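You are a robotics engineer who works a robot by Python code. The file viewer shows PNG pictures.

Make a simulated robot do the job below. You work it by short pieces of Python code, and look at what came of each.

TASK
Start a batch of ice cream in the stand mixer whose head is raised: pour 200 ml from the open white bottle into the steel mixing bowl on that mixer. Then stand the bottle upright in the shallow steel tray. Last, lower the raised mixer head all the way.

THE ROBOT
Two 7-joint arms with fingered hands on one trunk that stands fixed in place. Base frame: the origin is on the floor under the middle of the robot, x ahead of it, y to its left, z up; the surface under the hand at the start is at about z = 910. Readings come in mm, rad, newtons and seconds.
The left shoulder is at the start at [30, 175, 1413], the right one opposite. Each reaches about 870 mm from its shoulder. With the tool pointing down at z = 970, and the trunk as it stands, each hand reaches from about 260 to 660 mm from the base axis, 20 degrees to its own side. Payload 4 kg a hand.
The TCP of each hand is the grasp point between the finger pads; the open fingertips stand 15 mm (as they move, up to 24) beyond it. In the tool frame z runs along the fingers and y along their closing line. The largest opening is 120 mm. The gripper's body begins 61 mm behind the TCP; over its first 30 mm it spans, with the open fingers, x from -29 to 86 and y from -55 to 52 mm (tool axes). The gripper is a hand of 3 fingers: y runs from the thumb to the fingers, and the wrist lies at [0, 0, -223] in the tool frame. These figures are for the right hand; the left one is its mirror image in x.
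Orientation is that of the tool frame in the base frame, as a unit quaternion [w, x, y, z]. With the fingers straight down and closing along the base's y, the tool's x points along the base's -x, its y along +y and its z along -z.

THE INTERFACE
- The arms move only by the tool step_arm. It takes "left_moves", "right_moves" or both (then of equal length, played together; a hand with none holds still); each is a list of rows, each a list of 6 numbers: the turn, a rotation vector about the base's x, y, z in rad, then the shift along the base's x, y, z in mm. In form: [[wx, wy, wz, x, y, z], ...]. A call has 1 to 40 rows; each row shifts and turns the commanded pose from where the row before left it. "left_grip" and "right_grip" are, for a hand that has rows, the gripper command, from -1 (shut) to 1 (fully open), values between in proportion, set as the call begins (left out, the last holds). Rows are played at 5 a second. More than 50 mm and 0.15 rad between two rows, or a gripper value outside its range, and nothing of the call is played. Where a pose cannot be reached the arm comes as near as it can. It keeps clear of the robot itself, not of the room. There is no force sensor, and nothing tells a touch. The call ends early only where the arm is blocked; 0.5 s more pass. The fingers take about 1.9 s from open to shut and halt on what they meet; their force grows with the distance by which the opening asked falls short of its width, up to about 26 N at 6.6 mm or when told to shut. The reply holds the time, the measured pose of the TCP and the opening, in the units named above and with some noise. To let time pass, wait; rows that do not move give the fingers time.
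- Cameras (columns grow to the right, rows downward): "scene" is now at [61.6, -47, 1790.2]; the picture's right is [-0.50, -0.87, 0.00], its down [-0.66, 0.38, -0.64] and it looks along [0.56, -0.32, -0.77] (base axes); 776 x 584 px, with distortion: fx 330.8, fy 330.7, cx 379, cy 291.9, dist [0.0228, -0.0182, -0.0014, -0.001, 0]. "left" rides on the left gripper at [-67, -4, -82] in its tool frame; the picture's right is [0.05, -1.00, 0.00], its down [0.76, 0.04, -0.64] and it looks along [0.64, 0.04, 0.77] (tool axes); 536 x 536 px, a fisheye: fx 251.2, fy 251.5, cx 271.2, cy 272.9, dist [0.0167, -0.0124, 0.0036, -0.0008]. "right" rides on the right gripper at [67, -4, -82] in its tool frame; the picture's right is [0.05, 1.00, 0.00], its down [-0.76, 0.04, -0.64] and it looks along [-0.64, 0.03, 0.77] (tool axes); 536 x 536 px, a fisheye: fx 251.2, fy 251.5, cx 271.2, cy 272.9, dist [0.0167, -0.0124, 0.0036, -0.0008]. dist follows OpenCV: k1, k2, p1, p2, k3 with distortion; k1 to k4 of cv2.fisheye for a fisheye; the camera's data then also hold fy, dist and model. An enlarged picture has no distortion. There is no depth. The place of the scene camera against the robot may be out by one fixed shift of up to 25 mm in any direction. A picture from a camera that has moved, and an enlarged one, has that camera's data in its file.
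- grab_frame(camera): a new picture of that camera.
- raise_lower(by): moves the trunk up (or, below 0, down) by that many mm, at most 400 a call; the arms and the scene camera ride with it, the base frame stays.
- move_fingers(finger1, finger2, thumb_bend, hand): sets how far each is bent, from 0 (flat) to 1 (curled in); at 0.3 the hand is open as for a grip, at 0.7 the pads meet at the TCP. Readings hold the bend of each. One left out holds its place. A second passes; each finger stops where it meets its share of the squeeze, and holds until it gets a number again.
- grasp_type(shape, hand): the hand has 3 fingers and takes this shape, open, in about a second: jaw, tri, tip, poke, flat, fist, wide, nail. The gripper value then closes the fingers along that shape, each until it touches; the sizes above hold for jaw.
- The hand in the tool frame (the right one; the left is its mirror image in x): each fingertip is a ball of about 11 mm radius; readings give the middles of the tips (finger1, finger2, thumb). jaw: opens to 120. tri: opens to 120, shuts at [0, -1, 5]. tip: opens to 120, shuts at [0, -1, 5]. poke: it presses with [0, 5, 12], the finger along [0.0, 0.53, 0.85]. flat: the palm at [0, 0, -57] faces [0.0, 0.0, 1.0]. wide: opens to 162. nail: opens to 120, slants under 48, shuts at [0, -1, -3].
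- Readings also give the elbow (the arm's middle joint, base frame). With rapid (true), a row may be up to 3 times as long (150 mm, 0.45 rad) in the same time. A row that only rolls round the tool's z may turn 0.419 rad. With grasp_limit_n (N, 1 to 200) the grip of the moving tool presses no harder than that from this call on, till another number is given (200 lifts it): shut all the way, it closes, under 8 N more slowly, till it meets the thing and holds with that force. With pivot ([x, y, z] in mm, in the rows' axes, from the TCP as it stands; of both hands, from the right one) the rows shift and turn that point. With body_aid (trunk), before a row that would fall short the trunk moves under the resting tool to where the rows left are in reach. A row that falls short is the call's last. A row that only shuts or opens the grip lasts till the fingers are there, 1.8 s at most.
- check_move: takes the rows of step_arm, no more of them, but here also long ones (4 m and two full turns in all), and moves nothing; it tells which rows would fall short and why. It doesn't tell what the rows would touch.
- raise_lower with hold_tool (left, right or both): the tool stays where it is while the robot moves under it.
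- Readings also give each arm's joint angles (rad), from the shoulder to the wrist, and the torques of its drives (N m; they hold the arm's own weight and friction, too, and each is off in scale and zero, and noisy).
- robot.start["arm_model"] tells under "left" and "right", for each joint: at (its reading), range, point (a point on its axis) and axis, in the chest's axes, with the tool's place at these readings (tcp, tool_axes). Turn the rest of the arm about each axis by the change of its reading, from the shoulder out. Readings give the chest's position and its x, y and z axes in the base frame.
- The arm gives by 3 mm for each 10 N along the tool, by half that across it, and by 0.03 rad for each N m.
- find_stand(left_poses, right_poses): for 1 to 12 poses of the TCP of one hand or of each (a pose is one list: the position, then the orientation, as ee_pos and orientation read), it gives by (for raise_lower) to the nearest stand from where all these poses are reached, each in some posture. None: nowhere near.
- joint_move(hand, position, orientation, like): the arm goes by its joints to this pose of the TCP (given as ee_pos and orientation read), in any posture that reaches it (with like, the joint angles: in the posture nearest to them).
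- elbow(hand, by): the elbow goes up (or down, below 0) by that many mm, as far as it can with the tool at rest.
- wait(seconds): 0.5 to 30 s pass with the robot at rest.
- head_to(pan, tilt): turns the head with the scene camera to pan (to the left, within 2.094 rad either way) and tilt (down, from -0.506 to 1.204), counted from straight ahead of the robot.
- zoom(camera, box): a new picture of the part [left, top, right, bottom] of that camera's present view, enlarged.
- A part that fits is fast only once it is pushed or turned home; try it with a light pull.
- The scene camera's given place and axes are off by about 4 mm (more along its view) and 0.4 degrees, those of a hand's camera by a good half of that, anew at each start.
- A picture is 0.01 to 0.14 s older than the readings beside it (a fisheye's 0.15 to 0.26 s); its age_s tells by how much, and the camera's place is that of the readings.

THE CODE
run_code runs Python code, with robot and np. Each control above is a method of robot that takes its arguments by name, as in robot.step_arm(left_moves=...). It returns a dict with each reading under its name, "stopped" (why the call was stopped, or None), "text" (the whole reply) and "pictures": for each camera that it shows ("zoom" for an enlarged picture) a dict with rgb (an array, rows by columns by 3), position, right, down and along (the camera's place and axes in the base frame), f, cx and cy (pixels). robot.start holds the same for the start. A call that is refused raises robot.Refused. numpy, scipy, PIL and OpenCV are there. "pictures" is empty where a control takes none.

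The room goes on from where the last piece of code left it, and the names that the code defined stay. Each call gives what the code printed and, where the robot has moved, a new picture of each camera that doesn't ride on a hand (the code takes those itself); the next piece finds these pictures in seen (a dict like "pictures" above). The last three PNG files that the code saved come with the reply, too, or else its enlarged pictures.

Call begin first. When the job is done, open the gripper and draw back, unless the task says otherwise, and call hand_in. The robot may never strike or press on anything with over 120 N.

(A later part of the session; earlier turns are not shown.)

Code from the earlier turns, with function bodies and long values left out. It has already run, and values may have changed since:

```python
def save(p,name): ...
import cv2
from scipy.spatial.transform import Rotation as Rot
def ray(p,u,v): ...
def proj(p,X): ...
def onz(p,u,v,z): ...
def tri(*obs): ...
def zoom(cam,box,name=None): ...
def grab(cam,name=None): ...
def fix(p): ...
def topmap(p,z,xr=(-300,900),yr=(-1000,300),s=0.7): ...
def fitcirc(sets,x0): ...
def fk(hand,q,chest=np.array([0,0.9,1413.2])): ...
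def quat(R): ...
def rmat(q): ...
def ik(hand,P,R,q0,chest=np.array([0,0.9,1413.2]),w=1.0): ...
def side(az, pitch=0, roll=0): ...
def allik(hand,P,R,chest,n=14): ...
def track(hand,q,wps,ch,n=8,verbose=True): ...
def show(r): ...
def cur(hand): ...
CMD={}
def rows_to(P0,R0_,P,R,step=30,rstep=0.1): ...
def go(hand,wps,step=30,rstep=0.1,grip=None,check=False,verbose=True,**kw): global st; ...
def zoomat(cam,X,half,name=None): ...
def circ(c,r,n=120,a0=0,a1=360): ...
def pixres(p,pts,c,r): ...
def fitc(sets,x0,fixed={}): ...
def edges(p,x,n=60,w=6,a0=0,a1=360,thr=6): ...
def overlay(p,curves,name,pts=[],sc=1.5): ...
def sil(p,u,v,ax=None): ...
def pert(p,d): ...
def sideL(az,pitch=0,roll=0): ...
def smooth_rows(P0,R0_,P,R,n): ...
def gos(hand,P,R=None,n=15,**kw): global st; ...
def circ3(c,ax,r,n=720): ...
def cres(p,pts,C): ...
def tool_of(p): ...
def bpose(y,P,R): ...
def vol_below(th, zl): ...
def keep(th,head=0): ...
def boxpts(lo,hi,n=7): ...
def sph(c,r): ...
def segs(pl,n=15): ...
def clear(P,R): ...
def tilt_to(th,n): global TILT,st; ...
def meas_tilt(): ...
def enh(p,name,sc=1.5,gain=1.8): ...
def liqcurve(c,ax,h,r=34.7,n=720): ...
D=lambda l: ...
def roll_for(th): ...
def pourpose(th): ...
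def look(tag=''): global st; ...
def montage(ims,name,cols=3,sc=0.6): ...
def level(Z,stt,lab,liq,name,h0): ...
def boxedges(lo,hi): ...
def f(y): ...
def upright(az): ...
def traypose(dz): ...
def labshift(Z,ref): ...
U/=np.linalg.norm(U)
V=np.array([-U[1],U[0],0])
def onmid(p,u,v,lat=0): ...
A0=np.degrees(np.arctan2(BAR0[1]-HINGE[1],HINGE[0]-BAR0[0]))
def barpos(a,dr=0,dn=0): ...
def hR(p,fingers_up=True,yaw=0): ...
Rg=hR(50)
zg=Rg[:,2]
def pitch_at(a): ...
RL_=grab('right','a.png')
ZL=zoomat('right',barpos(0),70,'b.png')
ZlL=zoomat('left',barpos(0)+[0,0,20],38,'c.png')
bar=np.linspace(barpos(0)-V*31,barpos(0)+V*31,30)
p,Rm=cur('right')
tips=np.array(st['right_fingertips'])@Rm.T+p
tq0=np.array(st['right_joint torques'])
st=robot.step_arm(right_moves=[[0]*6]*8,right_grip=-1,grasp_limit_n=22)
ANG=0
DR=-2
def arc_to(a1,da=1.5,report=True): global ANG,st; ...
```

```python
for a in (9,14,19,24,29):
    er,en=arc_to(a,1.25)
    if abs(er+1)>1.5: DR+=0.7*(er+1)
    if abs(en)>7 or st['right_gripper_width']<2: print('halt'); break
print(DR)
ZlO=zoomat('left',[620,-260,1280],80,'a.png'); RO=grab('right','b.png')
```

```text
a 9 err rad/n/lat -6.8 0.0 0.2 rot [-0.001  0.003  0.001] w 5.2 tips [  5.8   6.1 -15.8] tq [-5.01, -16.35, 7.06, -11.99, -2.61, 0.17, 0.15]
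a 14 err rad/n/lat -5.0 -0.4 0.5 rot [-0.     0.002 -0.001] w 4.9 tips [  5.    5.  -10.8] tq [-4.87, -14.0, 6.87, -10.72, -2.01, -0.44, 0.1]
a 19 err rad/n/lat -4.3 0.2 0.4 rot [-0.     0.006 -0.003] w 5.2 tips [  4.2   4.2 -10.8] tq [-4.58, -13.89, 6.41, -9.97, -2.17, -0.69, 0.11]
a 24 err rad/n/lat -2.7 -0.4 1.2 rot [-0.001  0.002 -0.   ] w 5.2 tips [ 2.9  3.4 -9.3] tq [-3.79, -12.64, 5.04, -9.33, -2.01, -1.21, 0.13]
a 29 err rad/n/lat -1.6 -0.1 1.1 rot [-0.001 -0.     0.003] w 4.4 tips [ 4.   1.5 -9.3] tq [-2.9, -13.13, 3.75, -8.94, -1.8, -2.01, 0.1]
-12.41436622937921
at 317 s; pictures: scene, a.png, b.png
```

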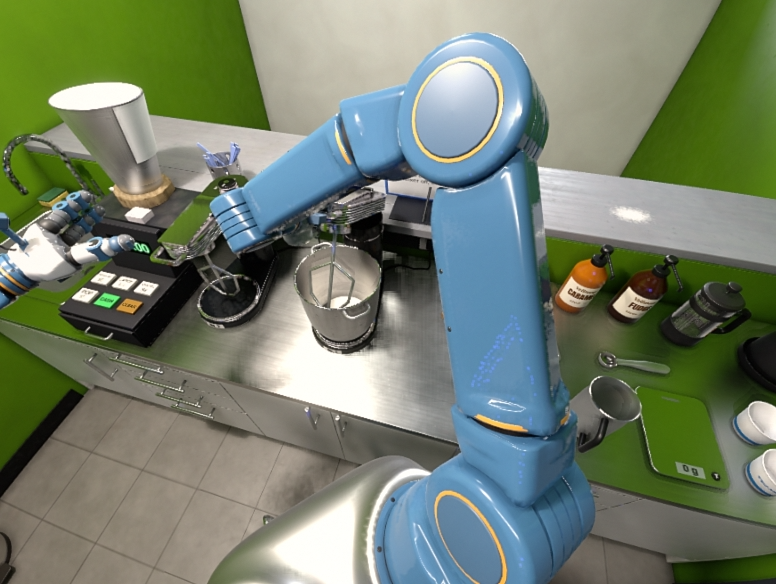

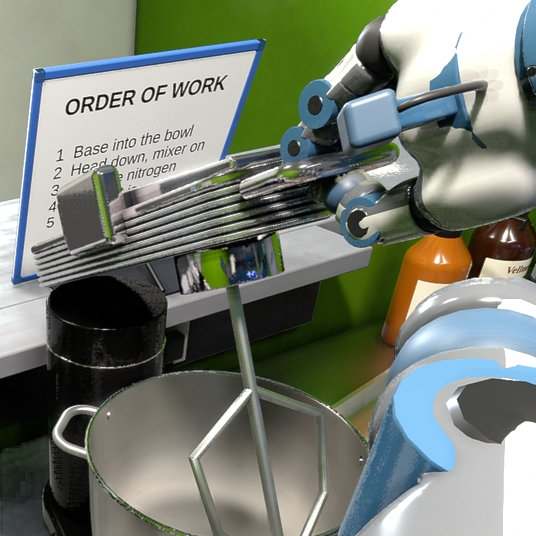

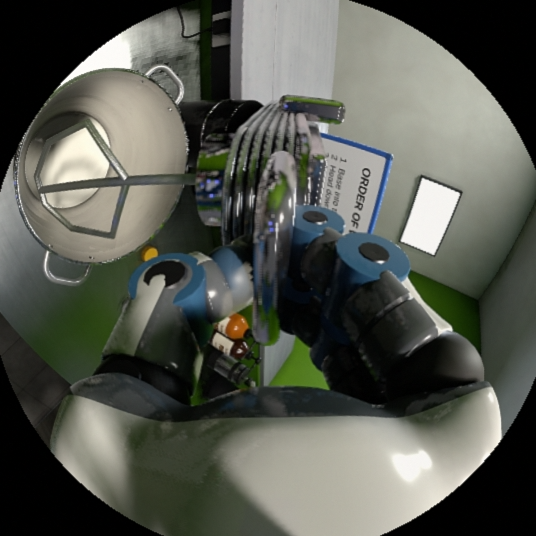

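```python
for a in (34,39,44,49,52):
    er,en=arc_to(a,1.25)
    if abs(er+1)>1.5: DR+=0.7*(er+1)
    if abs(en)>6: print('halt'); break
print(DR)
ZlO=zoomat('left',[620,-260,1220],70,'a.png'); RO=grab('right','b.png')
```

```text
a 34 err rad/n/lat -2.7 -0.3 0.2 rot [ 0.001 -0.002  0.004] w 4.4 tips [ 3.8  1.  -9.3] tq [-3.09, -12.79, 3.7, -7.66, -1.54, -2.17, 0.13]
a 39 err rad/n/lat -3.0 -0.3 -0.4 rot [ 0.003 -0.006 -0.001] w 4.3 tips [ 0.2  0.2 -9.2] tq [-3.34, -13.12, 3.89, -7.2, -1.62, -2.24, 0.09]
a 44 err rad/n/lat -1.9 -0.9 0.5 rot [-0.005 -0.    -0.   ] w 3.8 tips [ -0.4  -2.4 -10.6] tq [-3.64, -13.07, 3.73, -6.19, -1.33, -2.41, 0.08]
a 49 err rad/n/lat -3.9 -2.1 0.8 rot [-0.002  0.003 -0.005] w 3.0 tips [ -2.6  -0.4 -12.2] tq [-4.17, -13.96, 3.92, -5.16, -1.3, -2.99, 0.09]
a 52 err rad/n/lat -4.0 -1.0 0.5 rot [-0.004 -0.007  0.002] w 0.1 tips [ -3.6  -3.3 -11.9] tq [-4.79, -15.38, 4.05, -6.21, -1.73, -4.02, 0.13]
-19.08925989891545
at 326 s; pictures: scene, a.png, b.png
```

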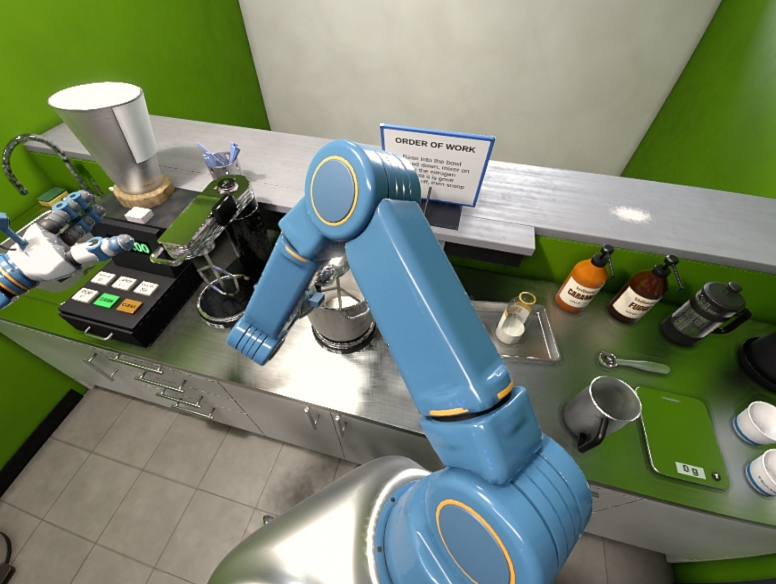

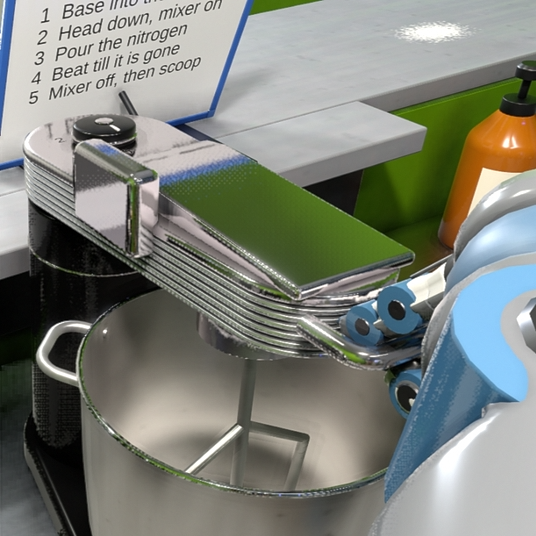

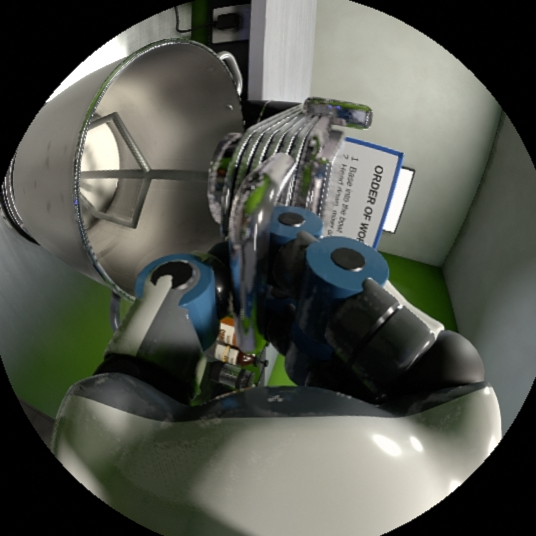

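```python
go('left',[([600,110,1400],sideL(-88,0))],check=True)
```

```text
3 every row is in reach
left fingertips at the last pose, as now bent (base frame): [[671.0, 108.0, 1416.0], [671.0, 108.0, 1386.0], [528.0, 105.0, 1401.0]]
at 326 s; pictures: scene
```

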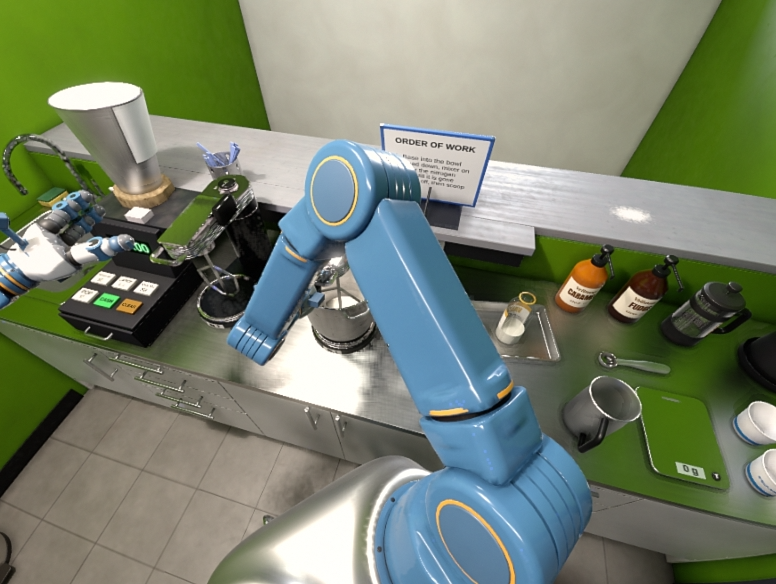

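```python
go('left',[([600,110,1400],sideL(-88,0))]); robot.wait(seconds=0.5)
pL=grab('left'); uv=proj(pL,[600,-240,1210])[0]; BOX=[uv[0]-80,uv[1]-80,uv[0]+80,uv[1]+80]
ims=[np.asarray(zoom('left',BOX)['rgb'])]
for a in (53,54,55,56,57,58):
    er,en=arc_to(a,.5); ims.append(np.asarray(zoom('left',BOX)['rgb']))
    if abs(er+1)>1.5: DR+=0.5*(er+1)
    if en>3: print('stop met'); break
montage(ims[-6:],'a.png',sc=0.8); RO=grab('right','b.png')
```

```text
left [ 600.8  111.1 1401.6] err [0.8 1.1 1.6] [0.003 0.003 0.   ] w 119.9 q [0.419, 0.991, 0.302, 1.105, -2.204, -1.473, 2.646] elb [307.5, 334.1, 1521.1] t 327.7
a 53 err rad/n/lat -0.3 -0.1 0.1 rot [-0.    -0.003  0.003] w 0.1 tips [ -3.6  -3.3 -11.9] tq [-3.97, -15.36, 2.7, -6.67, -1.61, -3.94, 0.13]
a 54 err rad/n/lat -1.6 -3.4 0.1 rot [-0.003 -0.    -0.002] w 0.1 tips [ -3.6  -3.3 -11.9] tq [-4.04, -15.83, 2.32, -6.72, -1.63, -4.38, 0.09]
a 55 err rad/n/lat -0.8 -1.6 0.3 rot [-0.003  0.001 -0.002] w 0.1 tips [ -3.6  -3.3 -11.9] tq [-4.26, -14.92, 2.75, -6.18, -1.62, -3.66, 0.09]
a 56 err rad/n/lat -0.9 0.9 -0.4 rot [ 0.001 -0.003 -0.001] w 0.1 tips [ -1.4  -3.3 -11.6] tq [-2.89, -11.12, 2.5, -1.66, -0.06, -1.62, 0.07]
a 57 err rad/n/lat -1.4 3.7 0.7 rot [ 0.002 -0.004 -0.004] w 0.1 tips [-1.3 -1.1 -9.6] tq [-3.25, -8.94, 3.02, -0.92, -0.07, -0.48, 0.1]
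stop met
at 335 s; pictures: scene, a.png, b.png
```

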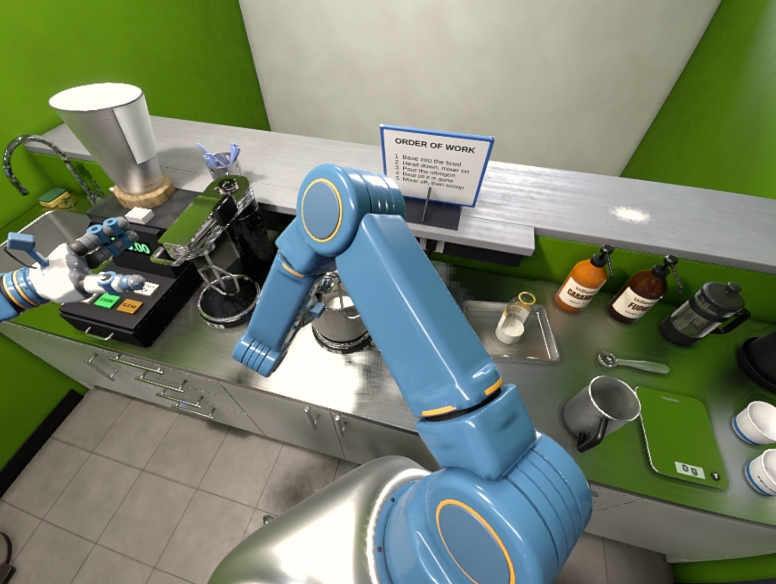

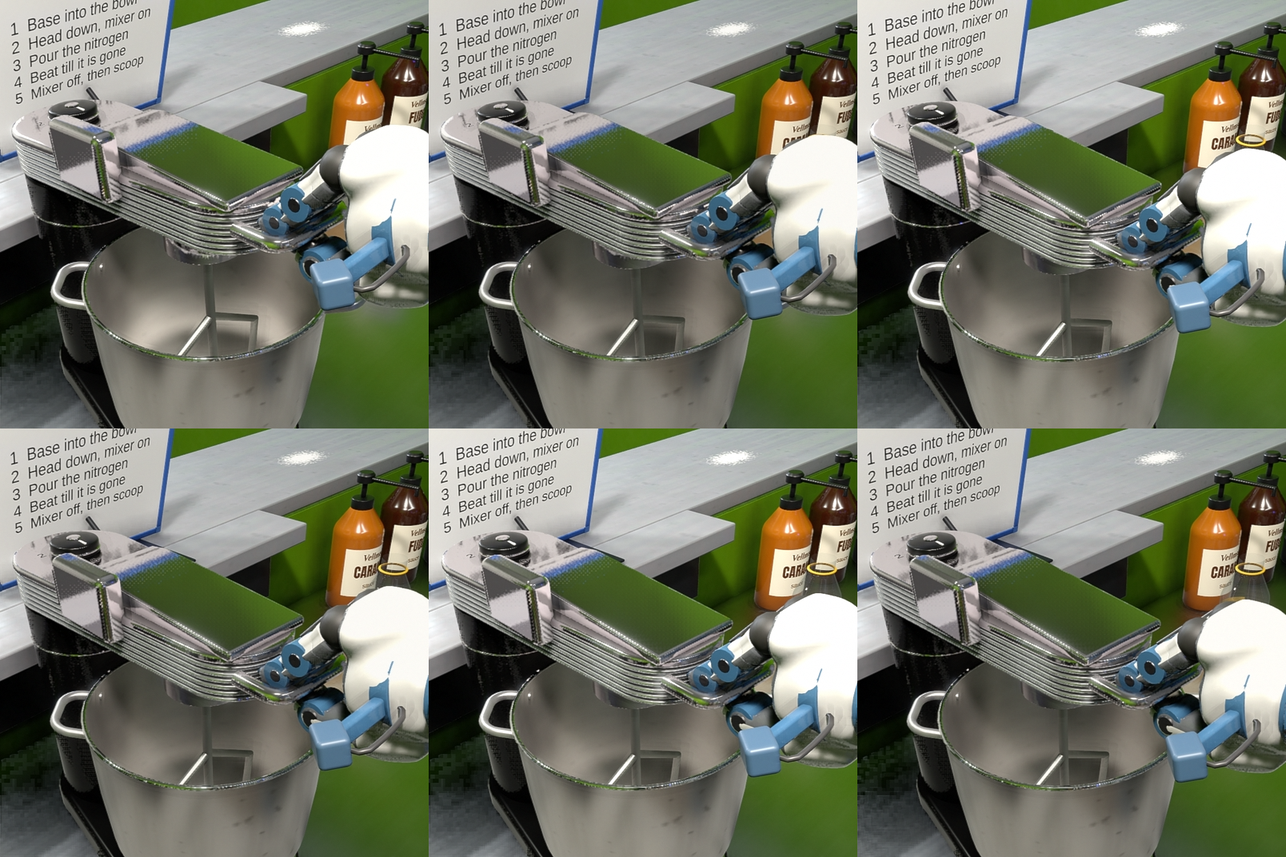

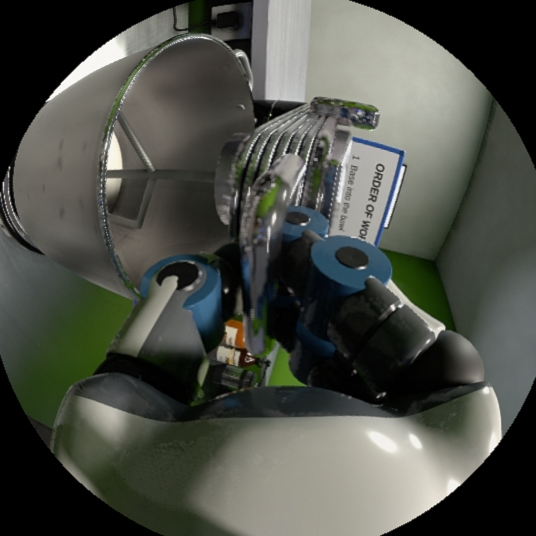

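```python
def headshift(a,b):
    g=lambda x:cv2.cvtColor(x.astype(np.uint8),cv2.COLOR_RGB2GRAY).astype(np.float32)
    m=cv2.matchTemplate(g(b)[230:350,180:320],g(a)[250:330,200:300],cv2.TM_CCOEFF_NORMED); j,i=np.unravel_index(m.argmax(),m.shape)
    sub=lambda v:0.5*(v[0]-v[2])/(v[0]-2*v[1]+v[2])
    return round(float(i-20+sub(m[j,i-1:i+2])),2),round(float(j-20+sub(m[j-1:j+2,i])),2)
ref=ims[-1]; print([headshift(ref,i) for i in ims[-4:]])
arc_to(57.8,.4); print(headshift(ref,np.asarray(zoom('left',BOX)['rgb'])))
arc_to(56.2,.6); print(headshift(ref,np.asarray(zoom('left',BOX)['rgb'])))
st=robot.step_arm(right_moves=[[0]*6]*5,right_grip=-0.65); print(st['right_gripper_width'],st['right_fingertips'])
st=robot.step_arm(right_moves=[[0]*6]*4,right_grip=-0.3); print(st['right_gripper_width'],st['right_fingertips'],st['right_joint torques'])
Z=zoom('left',BOX,'a.png'); print(headshift(ref,np.asarray(Z['rgb']))); RO=grab('right','b.png')
```

```text
[(-2.55, -11.14), (-1.24, -4.88), (1.96, -0.09), (0.0, -0.0)]
a 57.8 err rad/n/lat -1.2 7.2 1.2 rot [ 0.005  0.001 -0.004] w 0.1 tips [ 0.5 -1.  -7.2] tq [-2.38, -5.75, 3.21, 2.21, 0.62, 1.71, 0.12]
(-1.36, 1.07)
a 56.2 err rad/n/lat -0.5 -1.1 0.4 rot [-0.     0.003  0.001] w 0.1 tips [-1.4 -1.1 -9. ] tq [-3.36, -13.48, 2.12, -3.99, -0.78, -3.18, 0.11]
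(1.44, -0.16)
20.8 [[15.4, 18.4, 2.8], [-15.0, 22.7, 6.1], [0.1, -22.9, 3.0]]
41.5 [[15.0, 31.4, 4.3], [-14.9, 31.5, 5.6], [-0.1, -33.2, 3.7]] [-2.94, -10.61, 2.56, -1.8, -0.35, -1.2, 0.11]
(-0.3, 0.18)
at 342 s; pictures: scene, a.png, b.png
```

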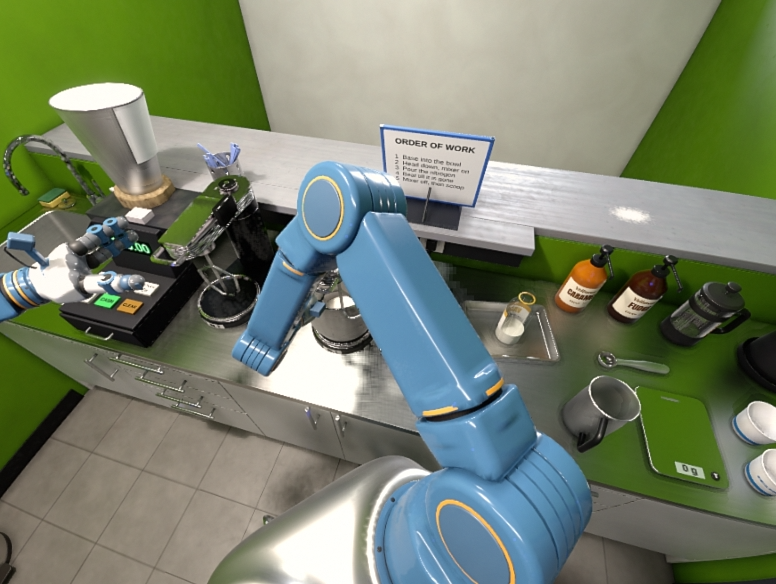

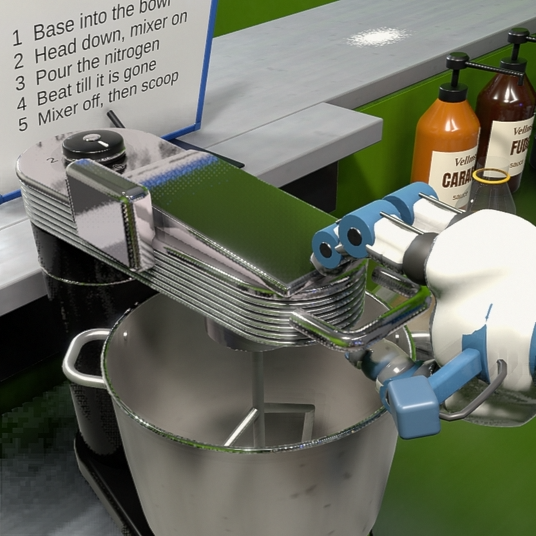

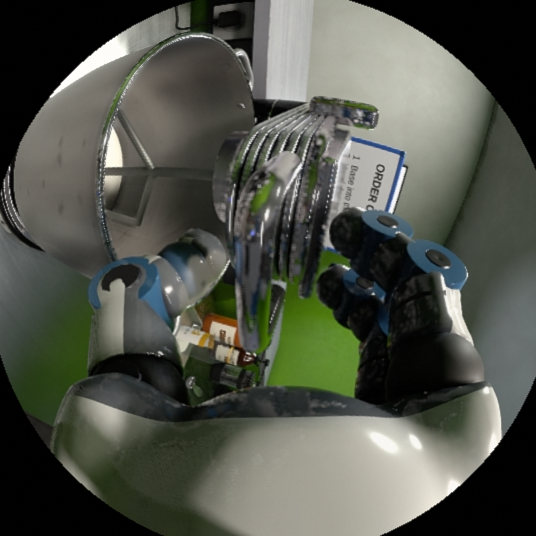

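```python
P,Rc=CMD['right']
go('right',[(P-Rc[:,2]*15-Rc[:,1]*3,None),(P-Rc[:,2]*60-Rc[:,1]*3,None)],step=10)
RP=grab('right','a.png')
W=[(P-Rc[:,2]*80+[0,0,40],hR(22)),([430,-200,1430],hR(45)),([400,-380,1450],hR(55))]
go('right',W,check=True)
```

```text
right [ 499.3 -131.3 1245.7] err [-0.2  1.4  0. ] [-0.001  0.    -0.   ] w 41.5 q [-0.215, 1.08, 0.237, 2.044, 1.175, -1.745, -0.344] elb [331.5, -148.7, 1561.8] t 344.3
15 every row is in reach
right fingertips at the last pose, as now bent (base frame): [[431.0, -391.0, 1466.0], [408.0, -411.0, 1465.0], [383.0, -362.0, 1429.0]]
at 344 s; pictures: scene, a.png
```

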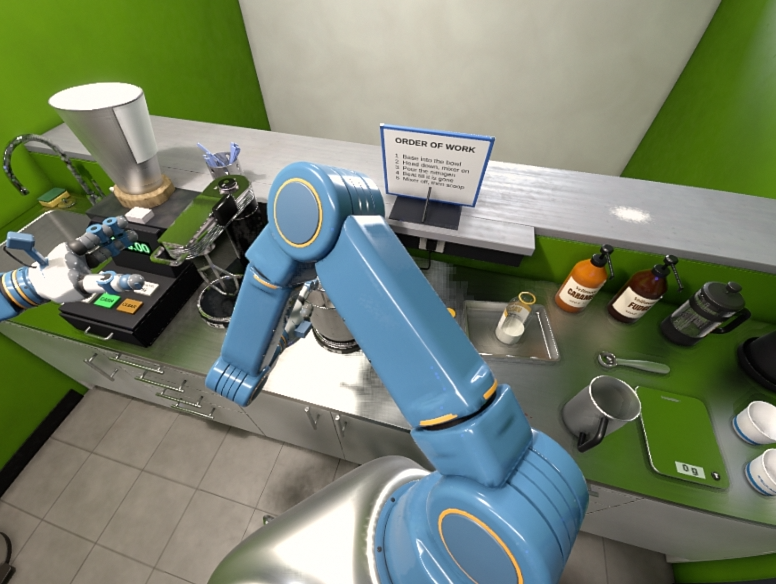

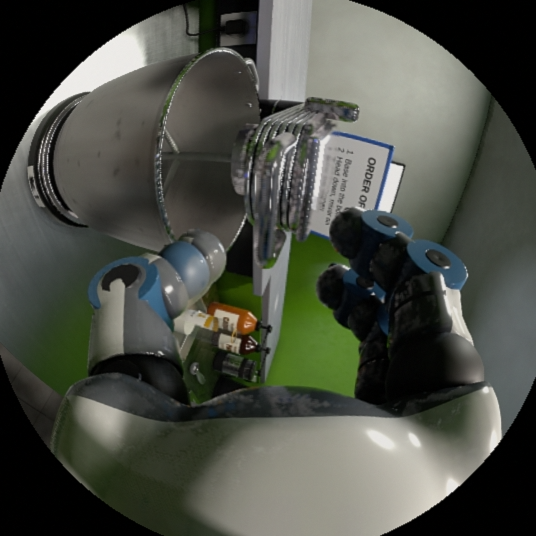

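```python
go('right',W[:1],step=20)
go('right',W[1:]+[([300,-520,1480],hR(60))],step=30,grip=1)
st=robot.wait(seconds=2)
Zf1=zoom('scene',[270,190,430,370],'a.png')
Zf2=zoom('left',BOX,'b.png'); print('head shift',headshift(ref,np.asarray(Zf2['rgb'])))
Rf=grab('right','c.png')
```

```text
right [ 487.1 -119.3 1294.3] err [ 0.2 -0.2  0.4] [ 0.003 -0.     0.004] w 41.5 q [-0.22, 0.904, 0.344, 2.112, 1.299, -1.67, -0.456] elb [304.2, -164.7, 1613.2] t 345.2
right [ 299.6 -518.9 1482.8] err [-0.4  1.1  2.8] [ 0.004  0.002 -0.002] w 118.9 q [0.318, -0.298, -0.274, 1.965, 2.539, -0.796, -2.714] elb [-32.2, -276.1, 1730.1] t 349.6
head shift (-1.1, 0.11)
at 352 s; pictures: scene, a.png, b.png, c.png
```

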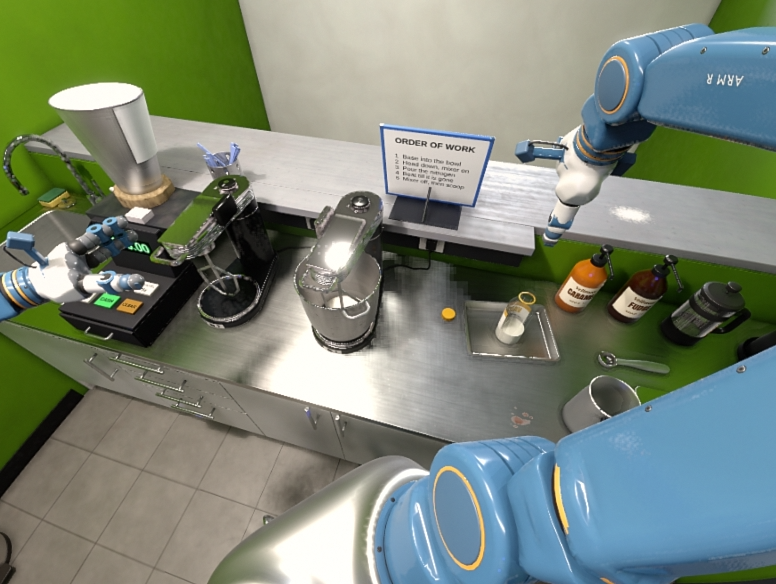

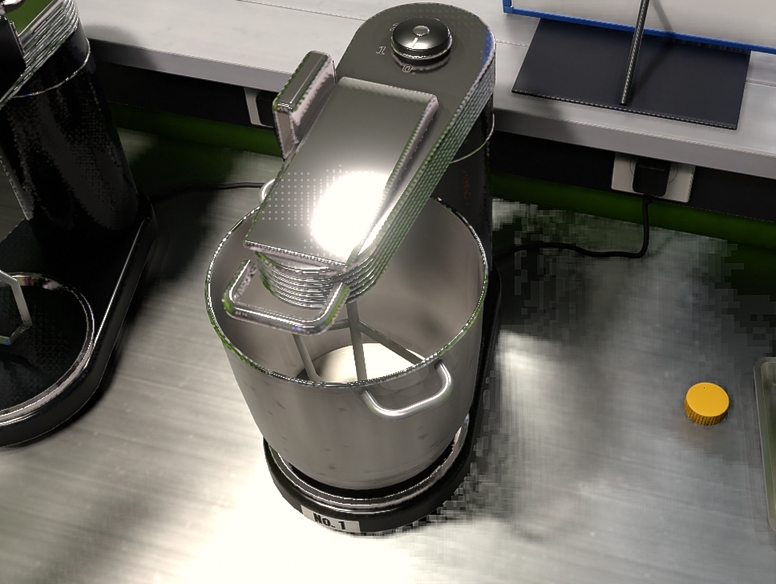

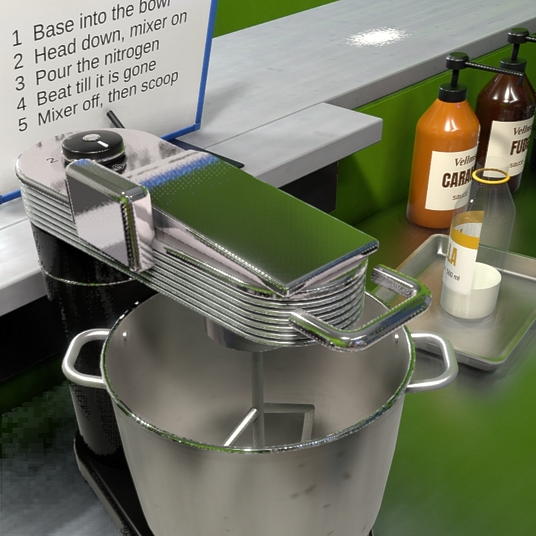

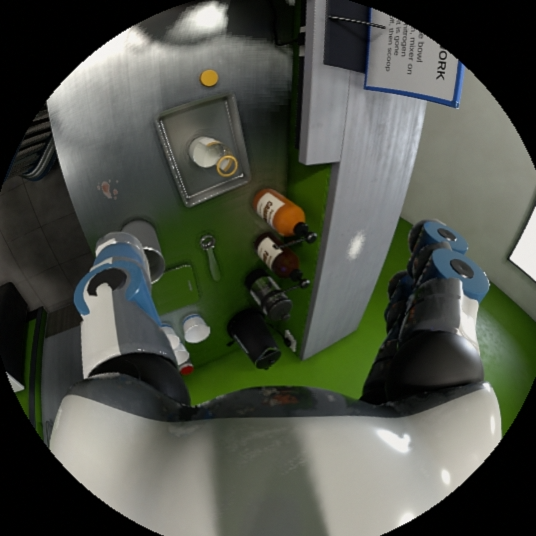

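```python
print('bar L corner',tri((Zf2,350,340),(fix(Zf1),230,305)),'R corner',tri((Zf2,424,300),(fix(Zf1),322,327)))
a1=onmid(Zf2,258,355,0);a2=onmid(Zf2,259,440,0);print('shaft',a1,a2,'deg off vertical',np.degrees(np.arctan2(a1[0]-a2[0],a1[1]-a2[1])))
go('left',[([430,170,1420],sideL(-60,0))])
st=robot.wait(seconds=2)
Zg=zoomat('left',[640,-290,1090],75,'a.png')
Zh=zoom('scene',[420,260,580,380],'b.png')
show(st)
```

```text
bar L corner (array([ 549.3, -138.2, 1233.2]), [4.5, 4.5]) R corner (array([ 502.7, -184.6, 1228.7]), [3.5, 3.5])
shaft [-187.6 1149.7] [-185.4 1065.1] deg off vertical -1.4896254455428641
left [ 429.5  171.2 1421.1] err [-0.5  1.2  1.1] [ 0.001  0.004 -0.004] w 119.9 q [0.831, 0.332, 0.321, 2.239, -1.785, -1.222, 2.021] elb [131.0, 369.5, 1669.9] t 354.2
stopped None t 356.2
left [429.9, 171.3, 1421.5] [0.611, 0.354, 0.613, -0.354] w 119.9 q [0.831, 0.333, 0.321, 2.239, -1.784, -1.22, 2.019] elb [131.0, 369.5, 1669.9]
right [299.5, -518.8, 1482.7] [0.24, 0.9, 0.352, 0.094] w 118.7 q [0.319, -0.298, -0.272, 1.967, 2.538, -0.794, -2.71] elb [-34.0, -274.9, 1729.0]
chest [1.0, 0.6, 1417.9]
at 356 s; pictures: scene, a.png, b.png
```

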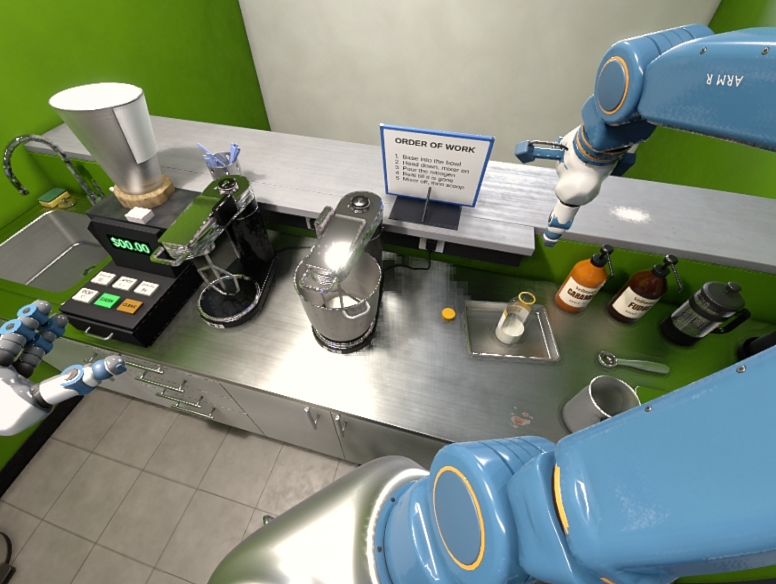

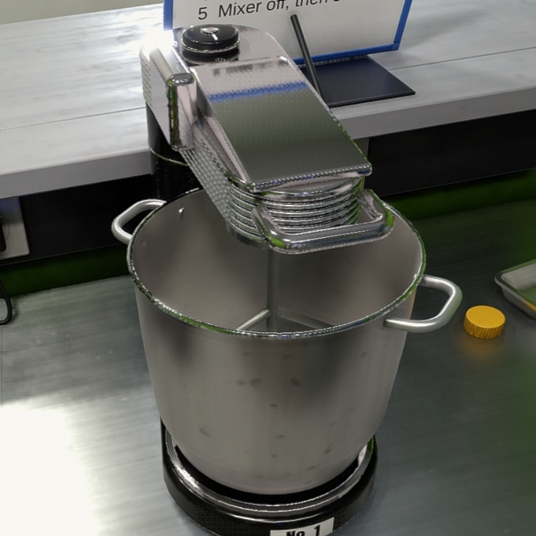

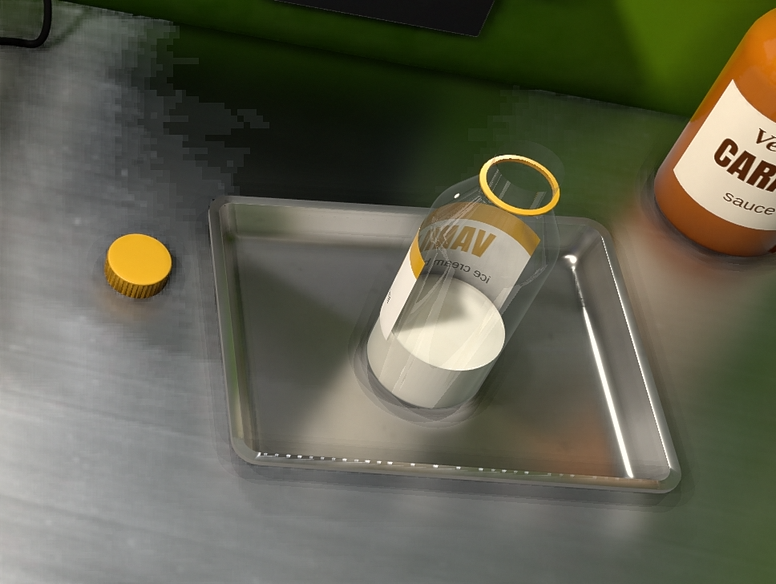

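Request:
hand_in()

```text
Handed in.
```

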